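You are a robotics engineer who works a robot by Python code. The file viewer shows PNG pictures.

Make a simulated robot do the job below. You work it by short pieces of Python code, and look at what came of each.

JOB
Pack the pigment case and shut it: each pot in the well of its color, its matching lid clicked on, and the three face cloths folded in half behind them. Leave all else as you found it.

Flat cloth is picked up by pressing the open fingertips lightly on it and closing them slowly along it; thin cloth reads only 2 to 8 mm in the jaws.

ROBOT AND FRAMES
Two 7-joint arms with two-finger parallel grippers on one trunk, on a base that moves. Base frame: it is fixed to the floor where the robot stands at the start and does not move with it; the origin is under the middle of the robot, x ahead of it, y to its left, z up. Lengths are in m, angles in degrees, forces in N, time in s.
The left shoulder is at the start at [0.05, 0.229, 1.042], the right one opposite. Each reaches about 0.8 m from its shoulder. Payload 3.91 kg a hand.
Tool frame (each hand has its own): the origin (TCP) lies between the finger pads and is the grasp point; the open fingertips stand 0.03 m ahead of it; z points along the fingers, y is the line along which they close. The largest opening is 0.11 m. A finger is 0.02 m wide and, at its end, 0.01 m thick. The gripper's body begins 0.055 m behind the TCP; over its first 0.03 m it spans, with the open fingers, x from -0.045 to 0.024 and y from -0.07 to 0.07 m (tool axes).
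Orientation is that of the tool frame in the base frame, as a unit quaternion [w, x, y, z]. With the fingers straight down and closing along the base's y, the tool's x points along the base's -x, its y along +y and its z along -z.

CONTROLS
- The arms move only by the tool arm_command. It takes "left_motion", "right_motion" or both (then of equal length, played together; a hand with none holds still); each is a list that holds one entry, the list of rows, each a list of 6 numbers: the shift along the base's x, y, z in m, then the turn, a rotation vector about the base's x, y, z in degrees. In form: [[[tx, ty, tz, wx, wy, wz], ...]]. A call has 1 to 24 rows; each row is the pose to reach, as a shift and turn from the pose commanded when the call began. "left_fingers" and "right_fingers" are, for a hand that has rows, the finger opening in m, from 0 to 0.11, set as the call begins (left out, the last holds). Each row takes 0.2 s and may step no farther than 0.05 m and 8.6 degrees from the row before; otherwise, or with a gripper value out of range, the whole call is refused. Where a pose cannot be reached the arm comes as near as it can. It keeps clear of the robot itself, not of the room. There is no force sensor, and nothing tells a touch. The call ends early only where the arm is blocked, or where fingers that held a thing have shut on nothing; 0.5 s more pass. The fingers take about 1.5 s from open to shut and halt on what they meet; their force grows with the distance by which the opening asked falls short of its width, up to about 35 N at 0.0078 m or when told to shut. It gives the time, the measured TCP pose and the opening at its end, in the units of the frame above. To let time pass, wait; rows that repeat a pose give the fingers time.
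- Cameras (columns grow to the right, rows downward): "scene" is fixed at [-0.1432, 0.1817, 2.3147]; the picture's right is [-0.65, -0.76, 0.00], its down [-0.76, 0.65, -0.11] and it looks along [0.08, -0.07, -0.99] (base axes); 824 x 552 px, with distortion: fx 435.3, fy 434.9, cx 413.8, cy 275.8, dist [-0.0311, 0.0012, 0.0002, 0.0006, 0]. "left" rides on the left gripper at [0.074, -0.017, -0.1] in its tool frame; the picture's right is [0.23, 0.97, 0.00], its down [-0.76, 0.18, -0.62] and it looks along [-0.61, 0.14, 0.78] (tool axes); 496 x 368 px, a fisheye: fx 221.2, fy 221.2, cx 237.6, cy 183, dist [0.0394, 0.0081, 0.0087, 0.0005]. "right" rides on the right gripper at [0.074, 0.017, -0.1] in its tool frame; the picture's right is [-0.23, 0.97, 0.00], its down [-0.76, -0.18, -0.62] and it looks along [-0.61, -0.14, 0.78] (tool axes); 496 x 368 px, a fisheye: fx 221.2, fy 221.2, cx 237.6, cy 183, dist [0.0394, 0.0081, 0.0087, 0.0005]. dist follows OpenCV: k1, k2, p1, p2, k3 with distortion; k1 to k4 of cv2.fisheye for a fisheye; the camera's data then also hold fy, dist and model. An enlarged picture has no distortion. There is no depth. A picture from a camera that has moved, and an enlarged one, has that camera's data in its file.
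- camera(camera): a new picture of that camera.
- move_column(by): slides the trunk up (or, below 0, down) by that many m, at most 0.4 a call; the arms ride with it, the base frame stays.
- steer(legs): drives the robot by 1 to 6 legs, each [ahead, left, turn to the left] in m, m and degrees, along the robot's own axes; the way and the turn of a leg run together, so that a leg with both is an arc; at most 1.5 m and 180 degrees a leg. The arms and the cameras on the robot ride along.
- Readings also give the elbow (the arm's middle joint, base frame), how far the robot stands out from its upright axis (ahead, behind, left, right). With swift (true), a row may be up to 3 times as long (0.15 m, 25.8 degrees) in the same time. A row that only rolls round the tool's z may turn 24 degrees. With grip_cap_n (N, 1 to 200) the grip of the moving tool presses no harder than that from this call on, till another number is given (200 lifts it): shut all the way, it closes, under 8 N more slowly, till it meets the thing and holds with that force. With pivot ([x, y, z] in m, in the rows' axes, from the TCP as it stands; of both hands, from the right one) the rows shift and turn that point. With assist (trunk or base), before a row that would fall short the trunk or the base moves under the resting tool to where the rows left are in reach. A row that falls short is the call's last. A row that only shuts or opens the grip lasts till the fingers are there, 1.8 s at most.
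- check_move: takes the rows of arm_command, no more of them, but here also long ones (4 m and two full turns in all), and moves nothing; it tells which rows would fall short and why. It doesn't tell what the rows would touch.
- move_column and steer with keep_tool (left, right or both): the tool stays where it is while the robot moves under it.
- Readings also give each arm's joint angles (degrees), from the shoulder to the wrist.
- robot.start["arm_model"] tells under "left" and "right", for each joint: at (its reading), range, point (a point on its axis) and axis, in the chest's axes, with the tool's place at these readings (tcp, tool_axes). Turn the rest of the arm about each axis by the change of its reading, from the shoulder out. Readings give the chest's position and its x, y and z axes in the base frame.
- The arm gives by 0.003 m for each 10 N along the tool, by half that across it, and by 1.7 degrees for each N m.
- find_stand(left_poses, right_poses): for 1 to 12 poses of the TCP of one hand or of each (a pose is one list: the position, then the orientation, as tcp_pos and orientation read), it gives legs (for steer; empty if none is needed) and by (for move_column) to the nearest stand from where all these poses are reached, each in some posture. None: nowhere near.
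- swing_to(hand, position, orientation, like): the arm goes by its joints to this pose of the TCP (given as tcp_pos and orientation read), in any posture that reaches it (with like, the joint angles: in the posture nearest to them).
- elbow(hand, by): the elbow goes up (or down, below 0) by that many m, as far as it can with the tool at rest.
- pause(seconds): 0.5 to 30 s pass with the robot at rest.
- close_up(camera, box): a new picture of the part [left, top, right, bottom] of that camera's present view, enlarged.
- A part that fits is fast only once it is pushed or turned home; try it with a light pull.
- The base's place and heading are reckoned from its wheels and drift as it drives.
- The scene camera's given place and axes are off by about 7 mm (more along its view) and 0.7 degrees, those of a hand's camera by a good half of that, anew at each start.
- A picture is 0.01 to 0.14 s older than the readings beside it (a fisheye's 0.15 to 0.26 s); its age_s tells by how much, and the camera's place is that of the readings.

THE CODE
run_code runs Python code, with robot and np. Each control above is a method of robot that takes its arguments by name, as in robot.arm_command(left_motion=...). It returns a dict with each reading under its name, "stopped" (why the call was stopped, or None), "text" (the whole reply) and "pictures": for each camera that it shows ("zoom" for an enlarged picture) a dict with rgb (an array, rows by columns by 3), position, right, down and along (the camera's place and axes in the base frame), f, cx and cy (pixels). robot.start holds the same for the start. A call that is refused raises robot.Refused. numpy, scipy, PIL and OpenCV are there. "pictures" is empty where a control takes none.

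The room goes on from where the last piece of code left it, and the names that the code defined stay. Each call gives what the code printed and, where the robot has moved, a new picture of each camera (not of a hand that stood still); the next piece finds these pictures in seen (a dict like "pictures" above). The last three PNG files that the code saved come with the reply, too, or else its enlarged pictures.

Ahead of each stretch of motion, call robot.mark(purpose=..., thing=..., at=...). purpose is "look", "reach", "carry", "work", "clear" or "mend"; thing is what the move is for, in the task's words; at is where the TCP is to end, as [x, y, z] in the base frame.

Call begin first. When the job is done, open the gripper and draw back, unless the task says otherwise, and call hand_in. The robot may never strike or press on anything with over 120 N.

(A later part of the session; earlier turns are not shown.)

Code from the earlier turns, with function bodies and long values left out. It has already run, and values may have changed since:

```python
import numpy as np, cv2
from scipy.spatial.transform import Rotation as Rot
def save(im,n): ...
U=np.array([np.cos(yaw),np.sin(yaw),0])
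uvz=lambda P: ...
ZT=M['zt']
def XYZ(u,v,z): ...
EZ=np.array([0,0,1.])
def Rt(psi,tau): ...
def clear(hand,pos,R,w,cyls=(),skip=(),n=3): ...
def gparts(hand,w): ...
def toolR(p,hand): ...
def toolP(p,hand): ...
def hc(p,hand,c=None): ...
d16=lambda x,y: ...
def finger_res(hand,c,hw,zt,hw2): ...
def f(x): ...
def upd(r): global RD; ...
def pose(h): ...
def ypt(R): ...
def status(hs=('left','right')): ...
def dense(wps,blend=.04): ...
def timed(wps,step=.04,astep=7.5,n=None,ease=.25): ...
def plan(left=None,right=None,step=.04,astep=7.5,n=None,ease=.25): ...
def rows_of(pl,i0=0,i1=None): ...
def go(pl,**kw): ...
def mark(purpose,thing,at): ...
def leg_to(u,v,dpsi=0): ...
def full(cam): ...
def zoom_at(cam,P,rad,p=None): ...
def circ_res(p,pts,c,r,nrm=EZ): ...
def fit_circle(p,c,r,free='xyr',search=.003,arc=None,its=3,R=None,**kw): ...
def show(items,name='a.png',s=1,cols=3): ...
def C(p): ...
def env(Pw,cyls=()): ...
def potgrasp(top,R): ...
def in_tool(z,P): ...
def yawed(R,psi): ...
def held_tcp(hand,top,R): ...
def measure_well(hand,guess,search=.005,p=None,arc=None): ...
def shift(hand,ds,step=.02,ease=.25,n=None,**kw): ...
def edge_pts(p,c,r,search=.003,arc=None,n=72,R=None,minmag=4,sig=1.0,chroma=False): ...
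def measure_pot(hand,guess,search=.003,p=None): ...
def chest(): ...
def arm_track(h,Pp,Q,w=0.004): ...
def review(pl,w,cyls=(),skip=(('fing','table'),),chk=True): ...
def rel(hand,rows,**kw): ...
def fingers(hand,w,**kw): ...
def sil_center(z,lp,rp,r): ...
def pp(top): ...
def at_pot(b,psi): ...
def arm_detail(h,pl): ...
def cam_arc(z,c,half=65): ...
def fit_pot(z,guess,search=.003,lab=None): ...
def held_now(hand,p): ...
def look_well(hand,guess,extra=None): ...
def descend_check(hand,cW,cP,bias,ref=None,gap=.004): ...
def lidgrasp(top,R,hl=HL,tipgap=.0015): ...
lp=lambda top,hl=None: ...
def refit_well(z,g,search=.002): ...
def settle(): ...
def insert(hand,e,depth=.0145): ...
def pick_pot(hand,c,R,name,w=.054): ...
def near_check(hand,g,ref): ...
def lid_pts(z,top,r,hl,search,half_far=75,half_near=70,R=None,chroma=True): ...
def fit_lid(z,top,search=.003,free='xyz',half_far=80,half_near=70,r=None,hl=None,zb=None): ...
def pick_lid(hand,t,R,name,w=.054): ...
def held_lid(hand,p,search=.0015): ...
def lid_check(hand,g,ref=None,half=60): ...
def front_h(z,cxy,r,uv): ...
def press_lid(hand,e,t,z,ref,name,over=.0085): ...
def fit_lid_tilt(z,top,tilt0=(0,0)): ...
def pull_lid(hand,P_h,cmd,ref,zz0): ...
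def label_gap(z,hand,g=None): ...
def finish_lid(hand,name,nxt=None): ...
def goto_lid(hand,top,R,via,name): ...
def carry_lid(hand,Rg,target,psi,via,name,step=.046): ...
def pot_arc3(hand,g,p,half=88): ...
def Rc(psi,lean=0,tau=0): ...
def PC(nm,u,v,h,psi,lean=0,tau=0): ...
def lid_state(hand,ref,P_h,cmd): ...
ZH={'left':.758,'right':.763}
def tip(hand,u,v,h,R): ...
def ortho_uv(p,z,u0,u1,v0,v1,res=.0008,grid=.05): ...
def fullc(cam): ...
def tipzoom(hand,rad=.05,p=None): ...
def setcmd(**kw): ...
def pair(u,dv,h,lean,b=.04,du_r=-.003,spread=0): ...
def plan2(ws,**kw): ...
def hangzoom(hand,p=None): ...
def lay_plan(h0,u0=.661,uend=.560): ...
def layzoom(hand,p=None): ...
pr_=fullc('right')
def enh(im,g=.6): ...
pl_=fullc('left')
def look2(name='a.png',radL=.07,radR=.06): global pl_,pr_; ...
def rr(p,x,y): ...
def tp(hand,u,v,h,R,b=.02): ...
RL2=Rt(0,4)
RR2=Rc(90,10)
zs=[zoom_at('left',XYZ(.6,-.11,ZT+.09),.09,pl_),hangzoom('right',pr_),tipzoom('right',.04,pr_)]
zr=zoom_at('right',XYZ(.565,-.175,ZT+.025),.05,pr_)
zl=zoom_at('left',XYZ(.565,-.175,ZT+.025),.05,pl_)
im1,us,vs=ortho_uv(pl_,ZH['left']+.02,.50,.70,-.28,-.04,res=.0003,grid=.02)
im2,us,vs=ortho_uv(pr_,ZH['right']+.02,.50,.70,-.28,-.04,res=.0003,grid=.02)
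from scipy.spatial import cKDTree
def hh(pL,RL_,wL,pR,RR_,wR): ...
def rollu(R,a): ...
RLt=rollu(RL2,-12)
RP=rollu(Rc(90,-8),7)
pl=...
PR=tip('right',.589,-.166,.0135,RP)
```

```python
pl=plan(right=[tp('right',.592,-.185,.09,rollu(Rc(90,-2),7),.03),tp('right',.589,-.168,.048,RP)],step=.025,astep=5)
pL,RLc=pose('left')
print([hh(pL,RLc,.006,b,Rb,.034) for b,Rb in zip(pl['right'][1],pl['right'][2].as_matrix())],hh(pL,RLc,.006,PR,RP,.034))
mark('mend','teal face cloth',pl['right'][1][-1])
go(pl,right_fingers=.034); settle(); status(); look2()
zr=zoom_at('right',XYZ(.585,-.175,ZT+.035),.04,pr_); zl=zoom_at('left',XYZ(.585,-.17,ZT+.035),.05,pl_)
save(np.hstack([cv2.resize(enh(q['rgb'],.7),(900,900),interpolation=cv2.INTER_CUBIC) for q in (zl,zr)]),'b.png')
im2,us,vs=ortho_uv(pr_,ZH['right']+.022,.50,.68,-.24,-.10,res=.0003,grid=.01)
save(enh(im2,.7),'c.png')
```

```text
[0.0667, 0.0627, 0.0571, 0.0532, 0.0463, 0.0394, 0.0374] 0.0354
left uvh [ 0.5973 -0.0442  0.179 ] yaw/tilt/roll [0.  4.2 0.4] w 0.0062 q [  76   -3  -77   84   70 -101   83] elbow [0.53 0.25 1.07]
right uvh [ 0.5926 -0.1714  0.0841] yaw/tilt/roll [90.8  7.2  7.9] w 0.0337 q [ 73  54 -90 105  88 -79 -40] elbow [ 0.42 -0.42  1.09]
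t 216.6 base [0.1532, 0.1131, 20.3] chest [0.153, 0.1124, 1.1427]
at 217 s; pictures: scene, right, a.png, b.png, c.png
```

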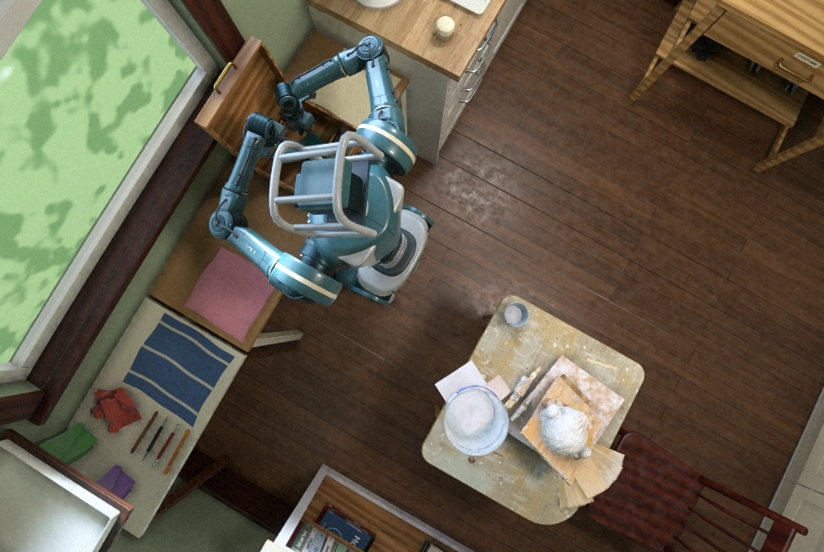

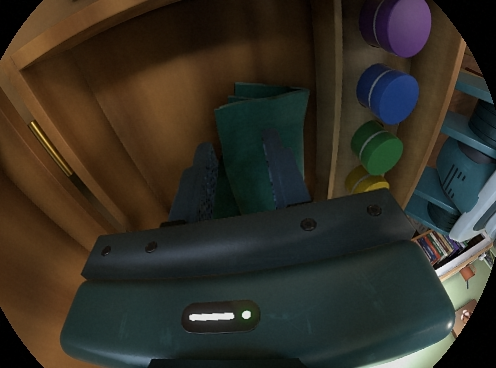

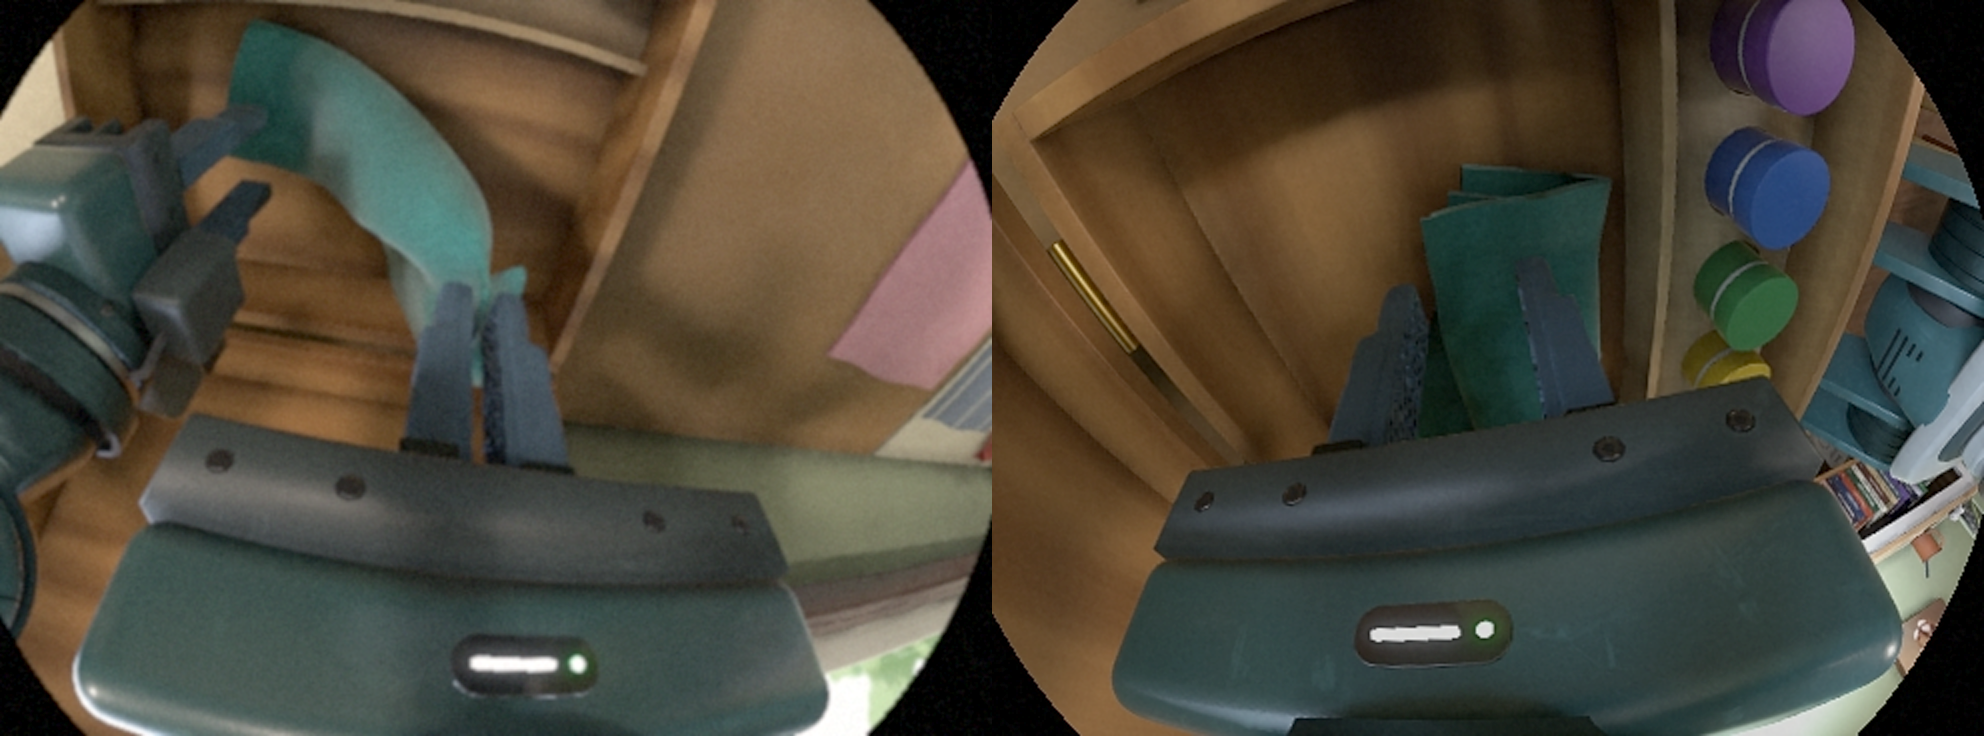

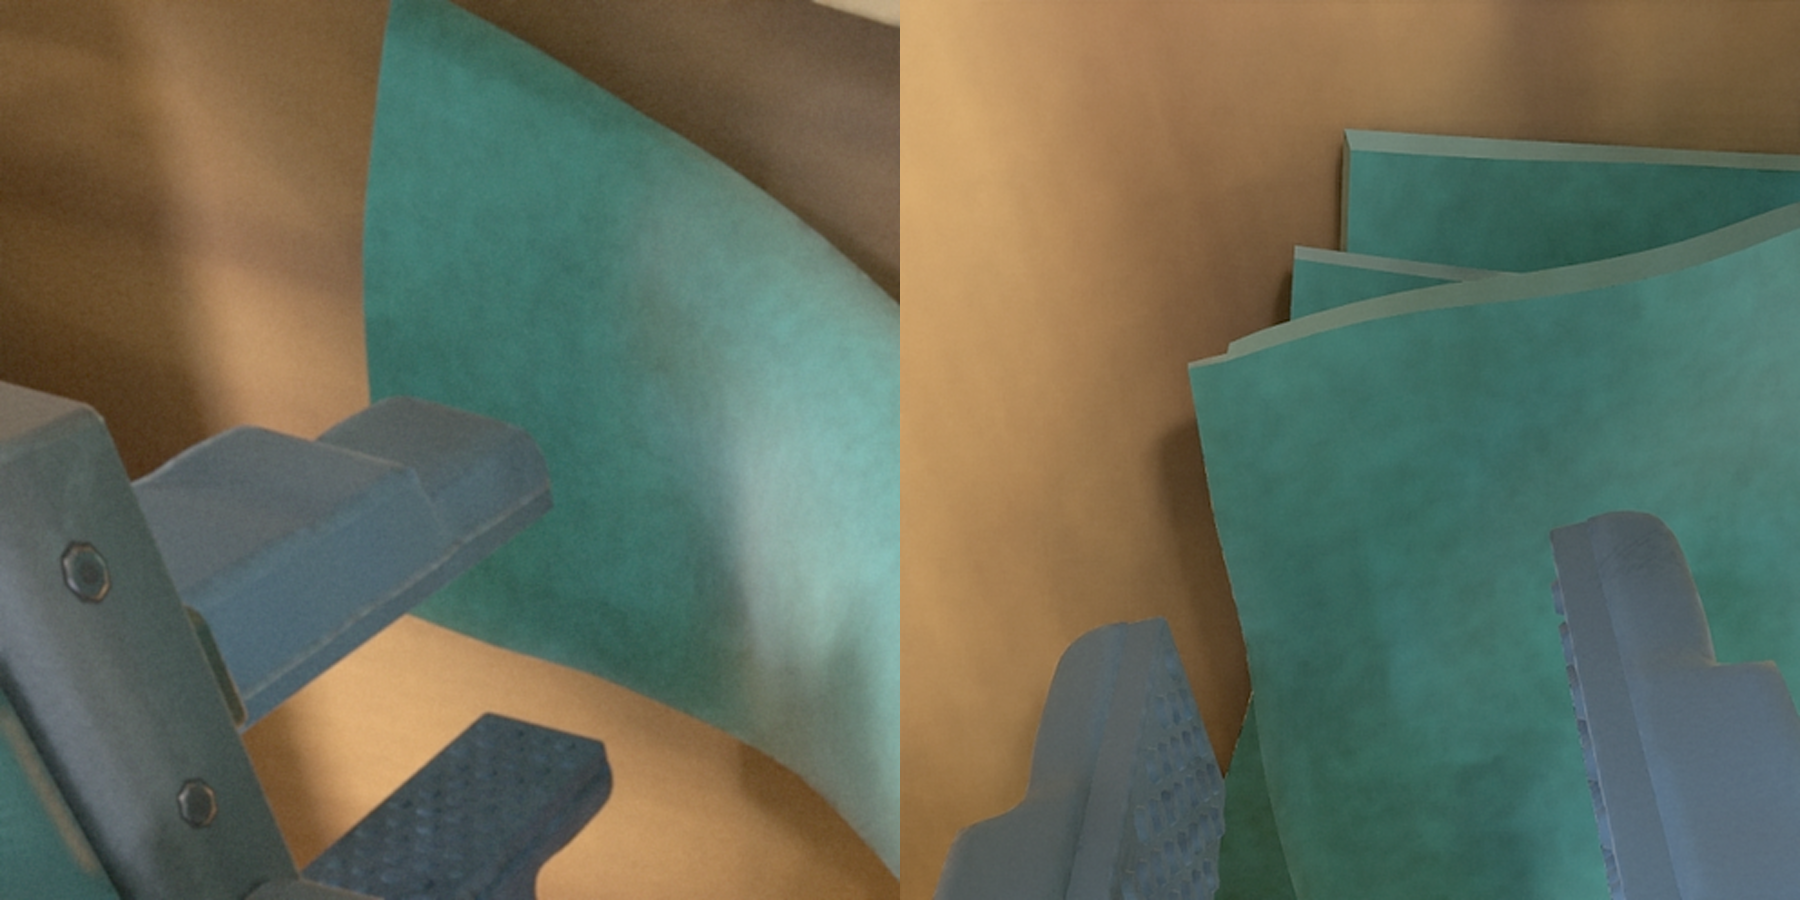

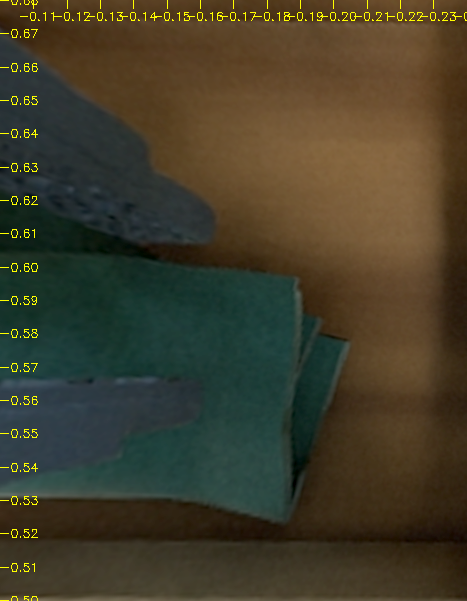

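```python
PR=tip('right',.5885,-.164,.0138,RP)
mark('mend','teal face cloth',PR)
go(plan(right=[(PR,RP)],step=.012))
print(uvz(pose('right')[0])-uvz(PR))
pa=fullc('right'); za=tipzoom('right',.04,pa)
r=fingers('right',0,grip_cap_n=7.5); print(r['right_width'],r['t'])
settle(); status(['right']); print(uvz(pose('right')[0])-uvz(PR))
pl_=fullc('left'); pr_=fullc('right')
zs=[za,tipzoom('right',.04,pr_),zoom_at('left',PR+RP[:,2]*.025,.045,pl_)]
save(np.hstack([cv2.resize(enh(q['rgb'],.65),(660,660)) for q in zs]),'b.png')
```

```text
[ 0.0009 -0.0006  0.0037]
0.0161 219.4
right uvh [ 0.5923 -0.1671  0.0545] yaw/tilt/roll [91.3  7.3  8.2] w 0.0163 q [ 70  52 -90 102  85 -77 -41] elbow [ 0.43 -0.41  1.07]
t 219.9 base [0.1532, 0.113, 20.3] chest [0.1522, 0.1123, 1.1427]
[-0.0004  0.0005  0.0046]
at 220 s; pictures: scene, right, b.png
```

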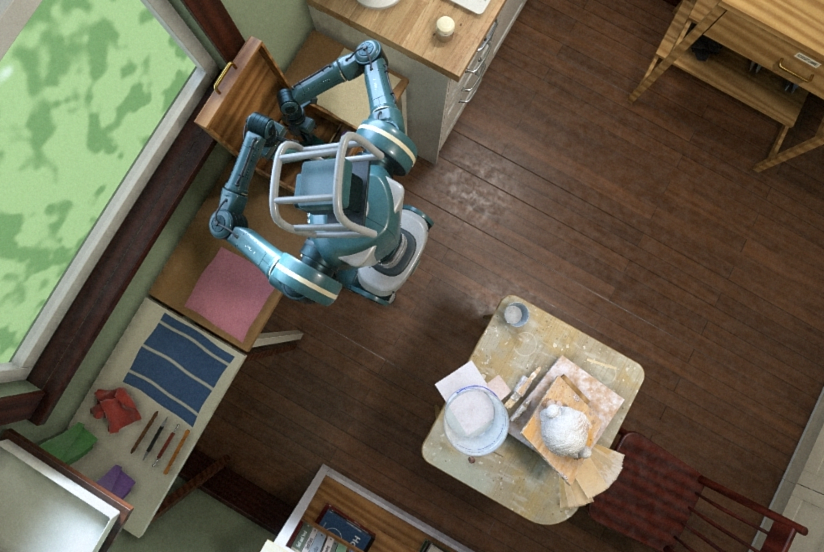

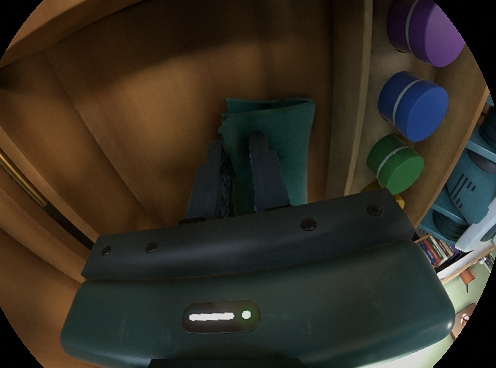

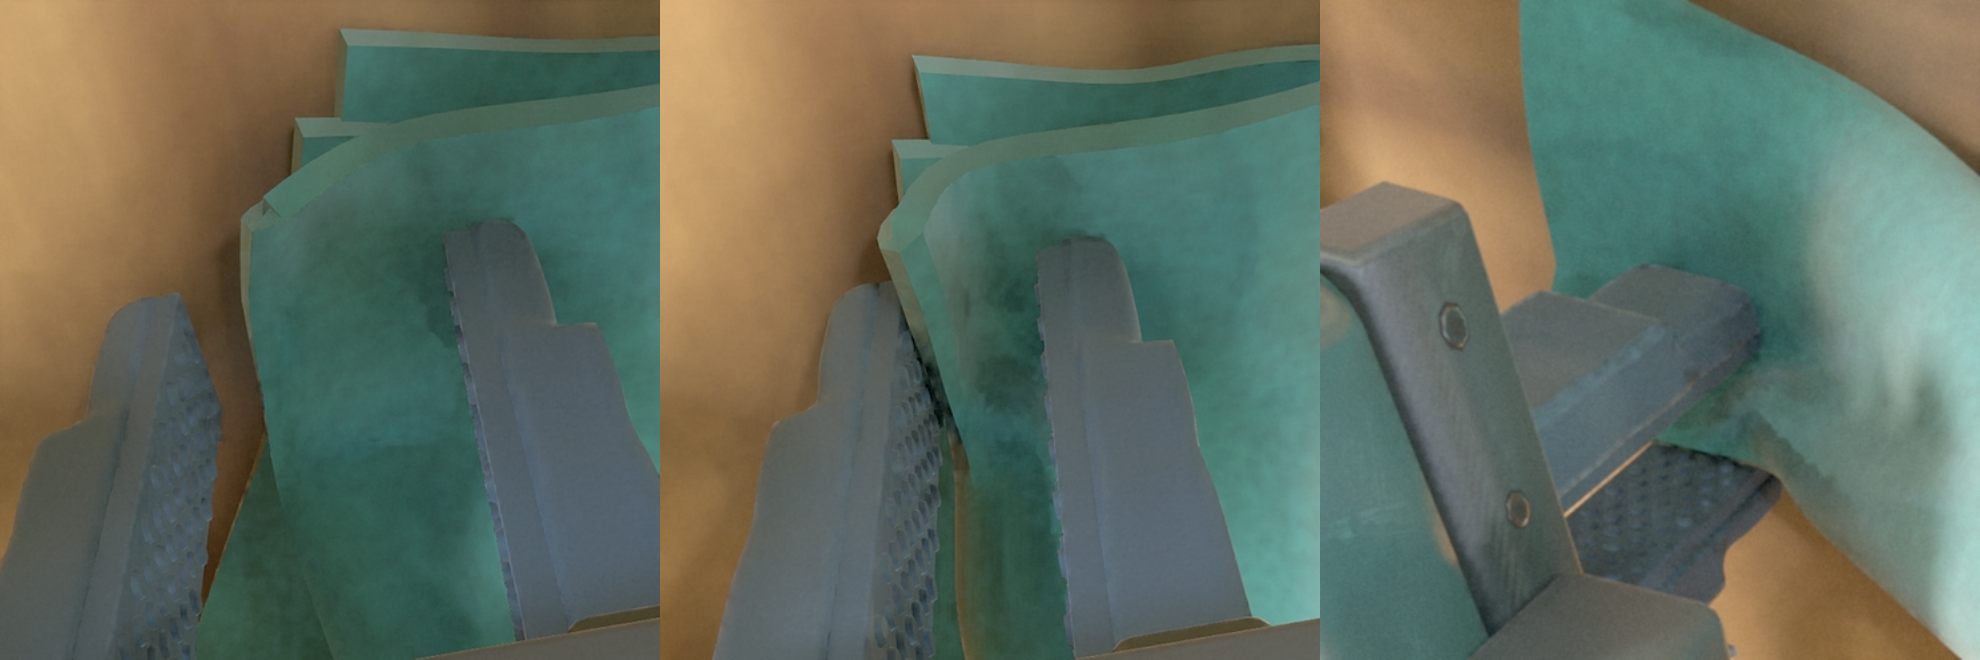

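```python
mark('mend','teal face cloth',PR+EZ*.003)
r=rel('right',[[0,0,.0015],[0,0,.003],[0,0,.003],[0,0,.003]],grip_cap_n=10); print(r['right_width'],r['t'])
PR=PR+EZ*.003
status(['right']); print(uvz(pose('right')[0])-uvz(PR))
pl_=fullc('left'); pr_=fullc('right')
zs=[tipzoom('right',.04,pr_),zoom_at('left',PR+RP[:,2]*.025,.045,pl_)]
save(np.hstack([cv2.resize(enh(q['rgb'],.65),(800,800)) for q in zs]),'b.png')
```

```text
0.0134 220.8
right uvh [ 0.5931 -0.167   0.0553] yaw/tilt/roll [91.3  7.1  8. ] w 0.0134 q [ 70  52 -90 102  85 -77 -41] elbow [ 0.43 -0.41  1.07]
t 220.8 base [0.1532, 0.1131, 20.3] chest [0.1525, 0.1123, 1.1426]
[0.0004 0.0006 0.0024]
at 221 s; pictures: scene, b.png
```

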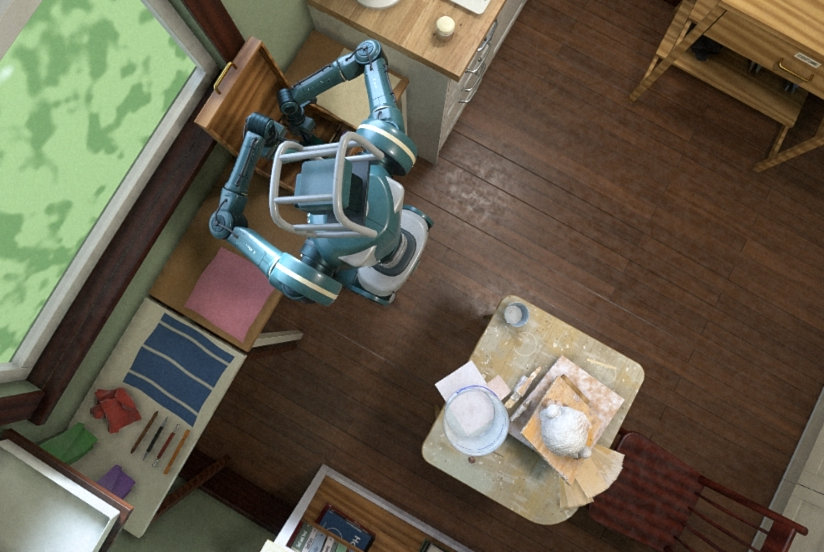

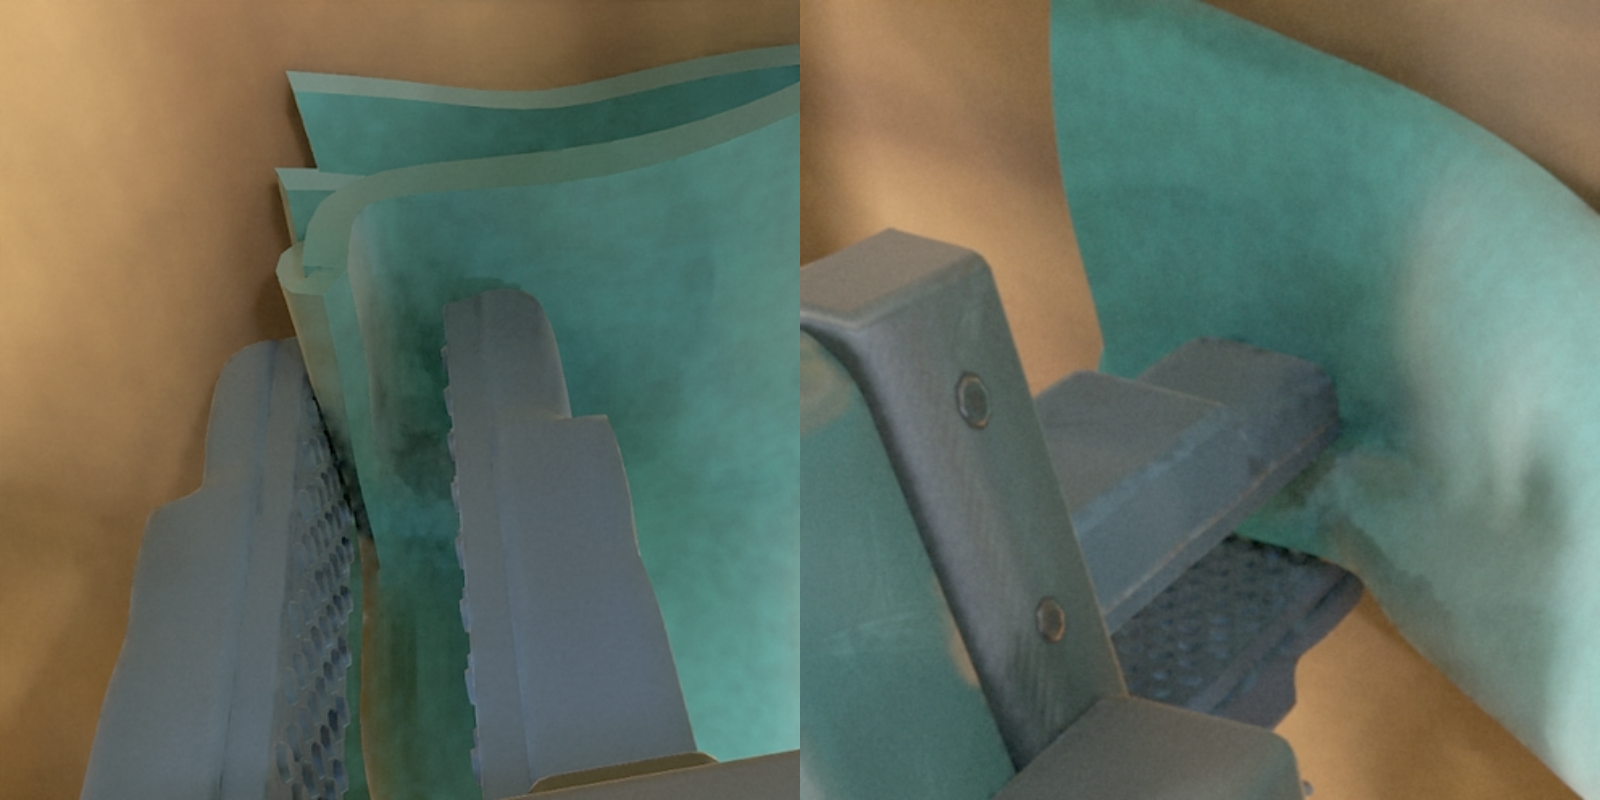

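```python
setcmd(right=PR)
P1=tip('right',.59,-.17,.04,RP)
mark('mend','teal face cloth',P1)
p0=PR
r=rel('right',[[0,0,.002],[0,0,.004],[0,0,.007],(P1-p0)*.55,(P1-p0)*.85,P1-p0]); print(r['right_width'],r['t'])
settle(); status(['right'])
pl_=fullc('left'); pr_=fullc('right')
zs=[tipzoom('right',.045,pr_),zoom_at('left',P1+RP[:,2]*.025,.055,pl_)]
save(np.hstack([cv2.resize(enh(q['rgb'],.65),(800,800)) for q in zs]),'b.png')
```

```text
0.0062 222.3
right uvh [ 0.5947 -0.1732  0.0756] yaw/tilt/roll [91.   7.1  8. ] w 0.0062 q [ 72  53 -89 104  87 -79 -41] elbow [ 0.42 -0.41  1.08]
t 222.9 base [0.1532, 0.113, 20.3] chest [0.1528, 0.1122, 1.1426]
at 223 s; pictures: scene, right, b.png
```

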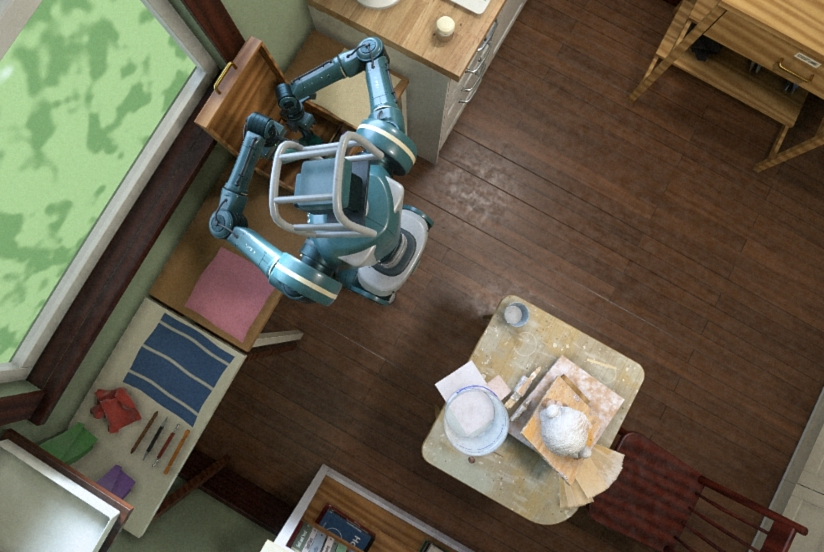

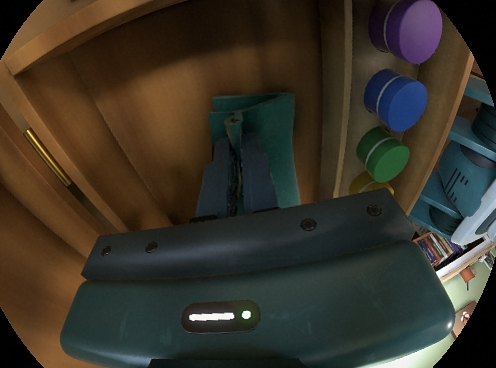

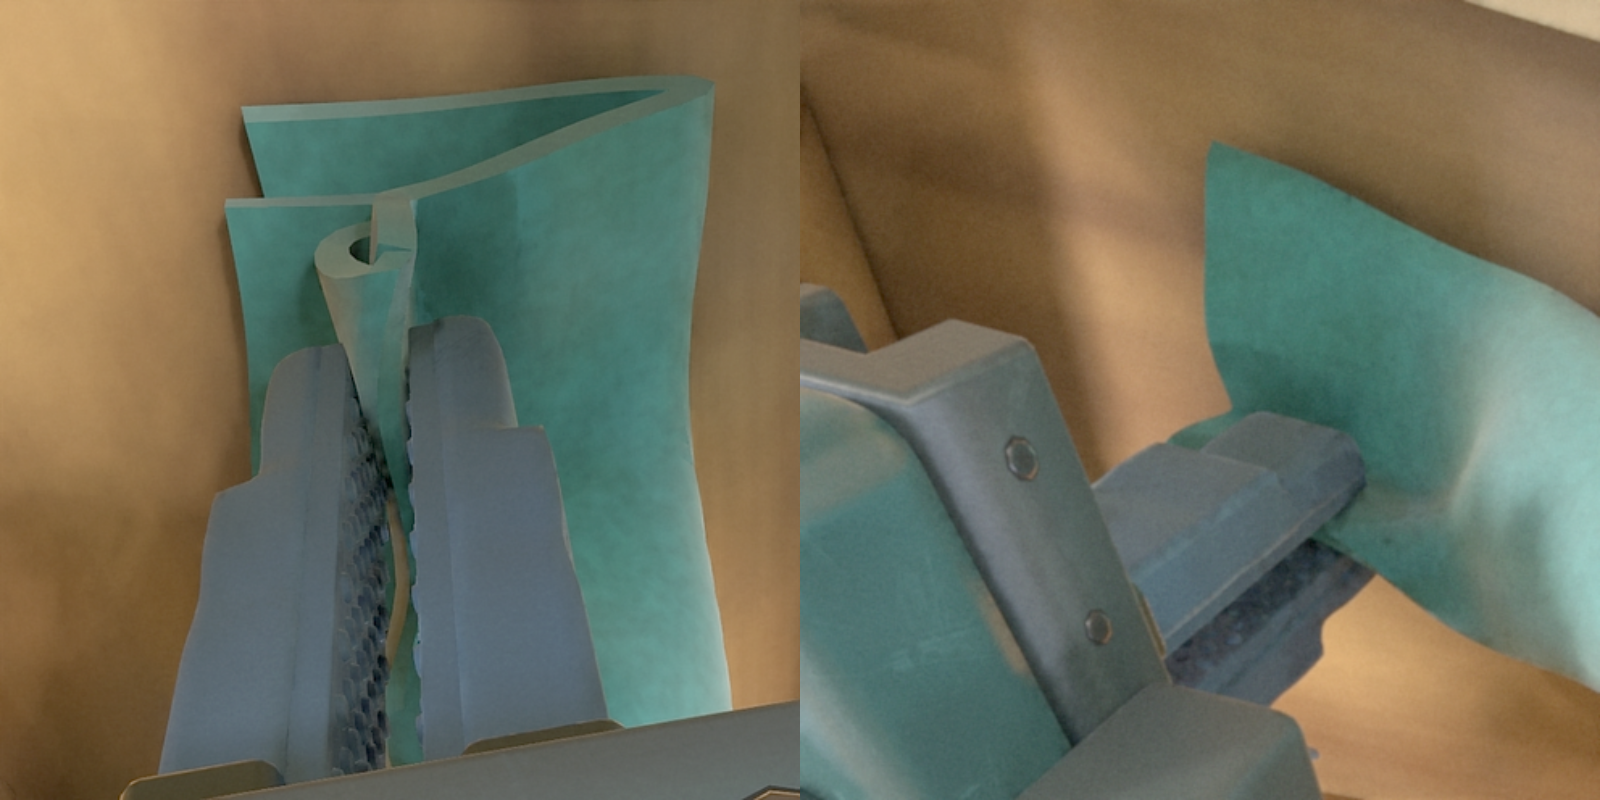

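```python
pl=plan(left=[tp('left',.61,-.047,.15,RL2)],right=[tp('right',.598,-.205,.095,rollu(Rc(90,2),3),.04),tp('right',.615,-.218,.15,Rc(90,10))],step=.022,astep=5)
mark('mend','teal face cloth',pl['right'][1][-1])
go(pl); settle(); status(); look2()
zs=[zoom_at('left',XYZ(.61,-.08,ZT+.08),.09,pl_),hangzoom('right',pr_),zoom_at('scene',XYZ(.6,-.13,ZT+.1),.15)]
save(np.hstack([cv2.resize(enh(q['rgb'],.7),(660,660)) for q in zs]),'b.png')
```

```text
left uvh [ 0.6083 -0.0472  0.1813] yaw/tilt/roll [-0.1  3.9 -0.3] w 0.0062 q [  76   -4  -77   81   70 -100   81] elbow [0.53 0.24 1.07]
right uvh [ 0.6102 -0.2183  0.1866] yaw/tilt/roll [90.2  0.2 -9.5] w 0.0062 q [ 84  64 -85 118  80 -85 -37] elbow [ 0.38 -0.45  1.13]
t 225.5 base [0.1532, 0.1131, 20.3] chest [0.1528, 0.1123, 1.1424]
at 226 s; pictures: scene, right, left, a.png, b.png
```

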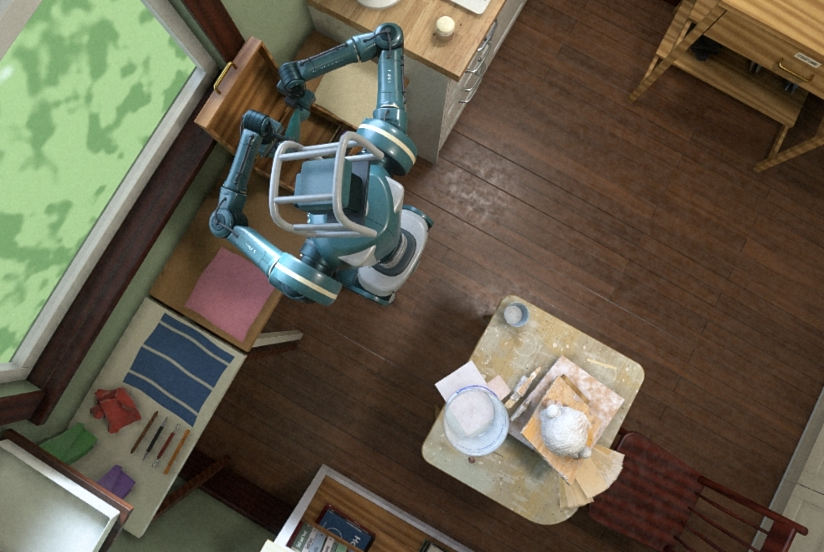

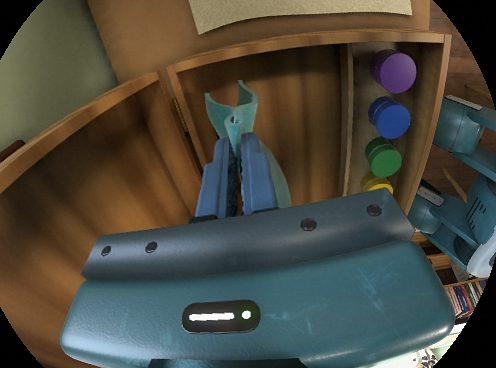

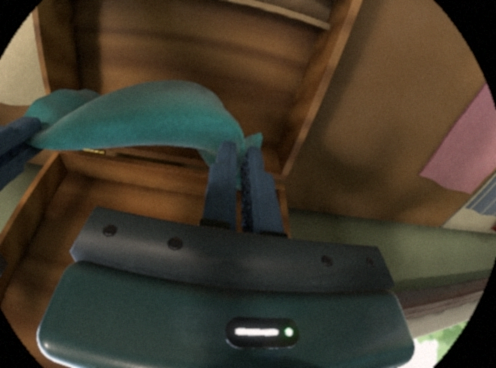

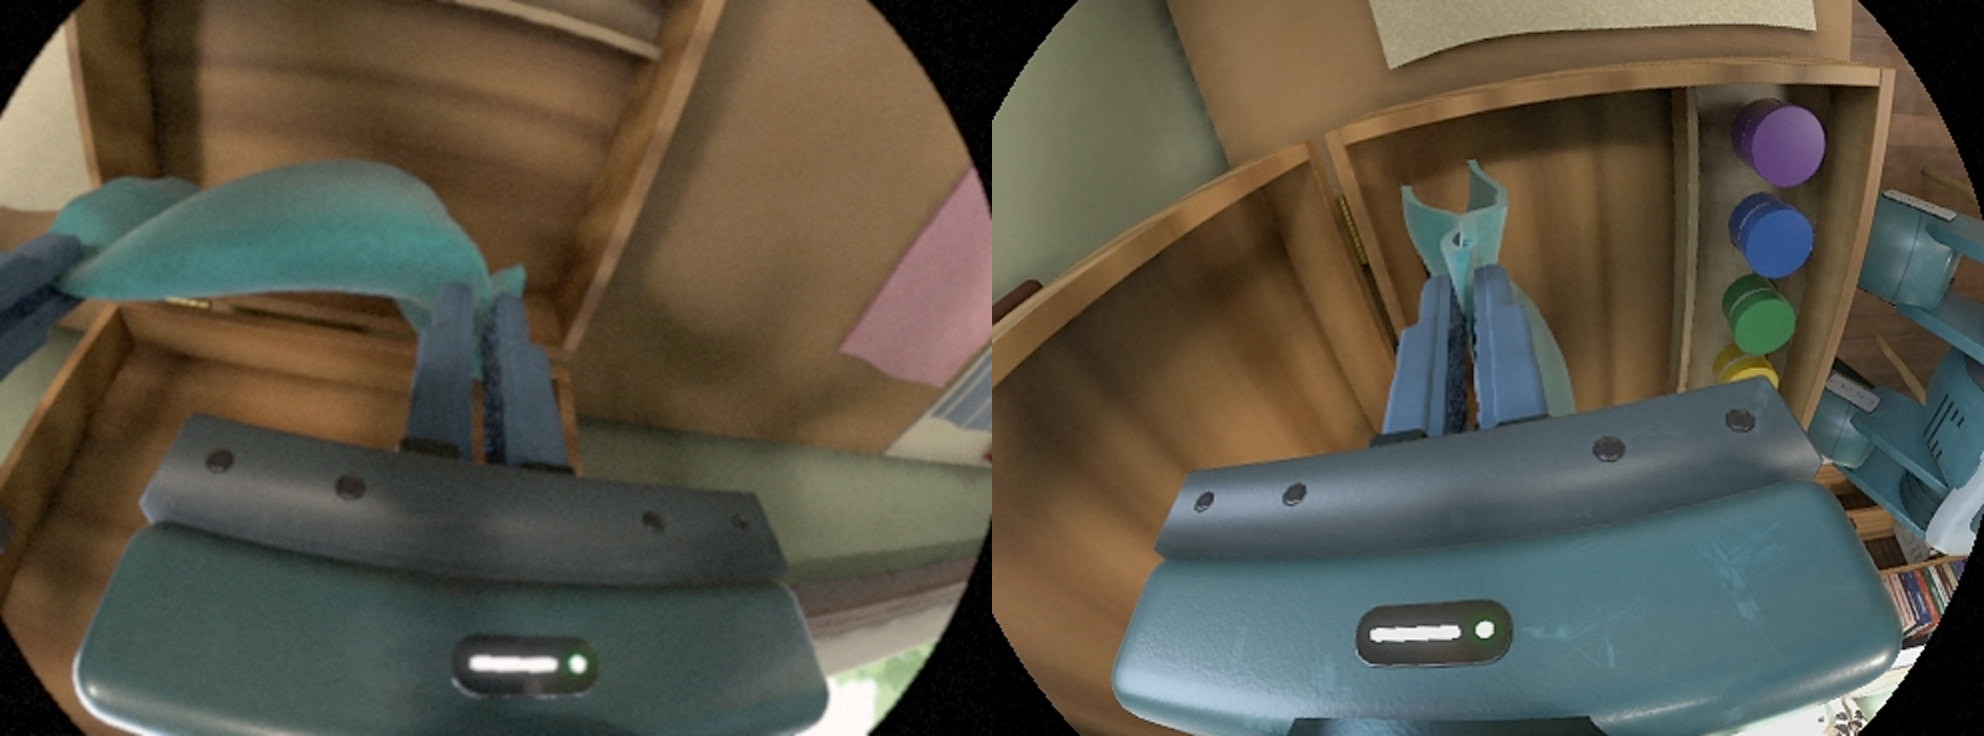

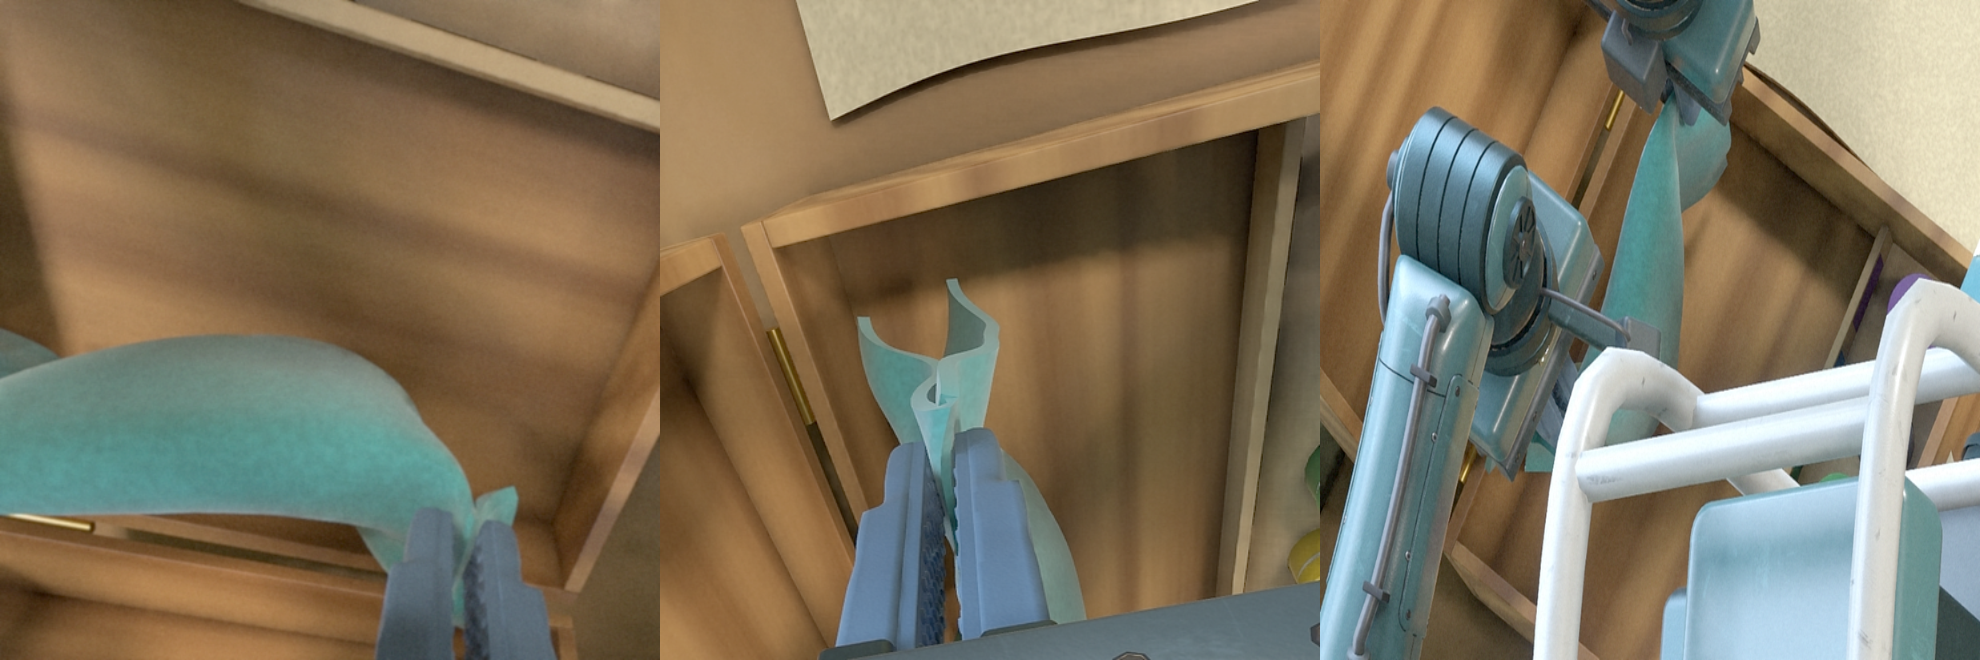

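```python
ps_=fullc('scene')
zsL=zoom_at('scene',XYZ(.65,-.045,ZT+.11),.06,ps_); zlL=zoom_at('left',XYZ(.65,-.045,ZT+.12),.05,pl_)
save(np.hstack([cv2.resize(enh(q['rgb'],.7),(992,992),interpolation=cv2.INTER_CUBIC) for q in (zsL,zlL)]),'b.png')
print(zsL['rgb'].shape, uvz(np.array(C(zsL)['position'])))
```

```text
(549, 824, 3) [-0.0698  0.2187  2.3156]
at 226 s; pictures: b.png
```

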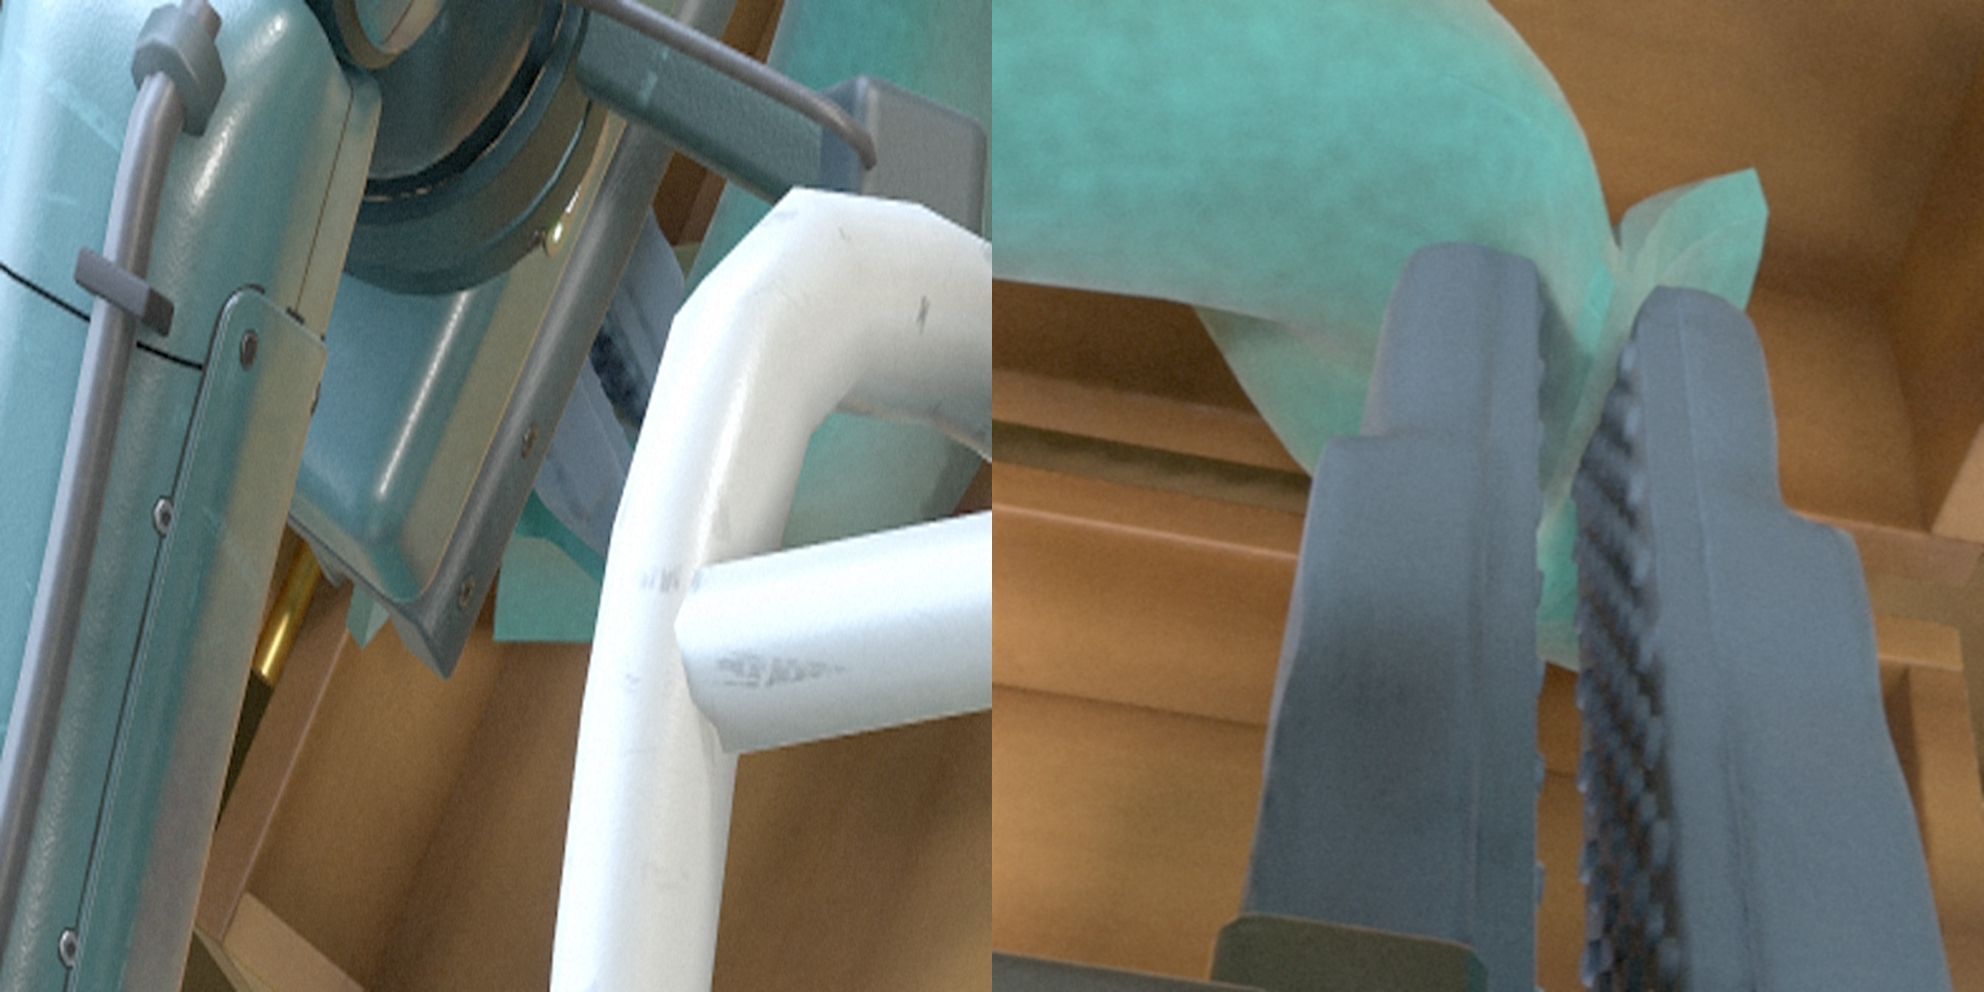

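```python
WL=[tp('left',.606,-.048,.142,Rt(0,4),.01),tp('left',.598,-.048,.118,Rt(0,5),.01),tp('left',.589,-.048,.097,Rt(0,6),.02),tp('left',.578,-.047,.072,Rt(0,8))]
WR=[tp('right',.646,-.213,.142,Rc(90,11),.01),tp('right',.646,-.212,.119,Rc(90,13),.01),tp('right',.628,-.214,.10,Rc(90,16),.02),tp('right',.604,-.216,.076,Rc(90,20))]
pl=plan(left=WL,right=WR,step=.014,astep=4)
review(pl,.006,chk=False)
print([round(np.linalg.norm(a+Ra[:,2]*.03-b-Rb[:,2]*.03),3) for a,Ra,b,Rb in zip(pl['left'][1],pl['left'][2].as_matrix(),pl['right'][1],pl['right'][2].as_matrix())])
mark('mend','teal face cloth',pl['right'][1][-1])
go(pl); settle(); status(); look2()
zs=[layzoom('left',pl_),layzoom('right',pr_),zoom_at('scene',XYZ(.6,-.13,ZT+.05),.13)]
save(np.hstack([cv2.resize(enh(q['rgb'],.7),(int(660*q['rgb'].shape[1]/q['rgb'].shape[0]),660)) for q in zs]),'b.png')
```

```text
left 11 rows; hand [((0.0566, 'fing', 'lside'), 10), ((0.0568, 'fing', 'lside'), 9)] | arm (0.082, 'lid', 16, np.float64(0.0), [0.53, 0.24, 1.08]) min joint margin 16 max err 0.0 q end [ 77  -2 -94  88  69 -86  91]
right 11 rows; hand [((0.0304, 'body', 'lid'), 3), ((0.032, 'body', 'lid'), 4)] | arm (0.073, 'lid', 31, np.float64(0.0), [0.4, -0.44, 1.12]) min joint margin 18 max err 0.0 q end [ 72  69 -90 126  57 -71 -27]
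[np.float64(0.171), np.float64(0.17), np.float64(0.17), np.float64(0.172), np.float64(0.172), np.float64(0.171), np.float64(0.171), np.float64(0.171), np.float64(0.171), np.float64(0.171), np.float64(0.171)]
left uvh [ 0.5733 -0.0472  0.1036] yaw/tilt/roll [0.2 7.8 0.2] w 0.0062 q [ 68  -2 -85  88  60 -95  88] elbow [0.52 0.25 1.03]
right uvh [ 0.5937 -0.2163  0.1108] yaw/tilt/roll [ 90.   -0.1 -20.2] w 0.0062 q [ 72  69 -90 126  56 -70 -27] elbow [ 0.36 -0.46  1.1 ]
t 228.7 base [0.1532, 0.113, 20.3] chest [0.1528, 0.1123, 1.1424]
at 229 s; pictures: scene, right, left, a.png
```

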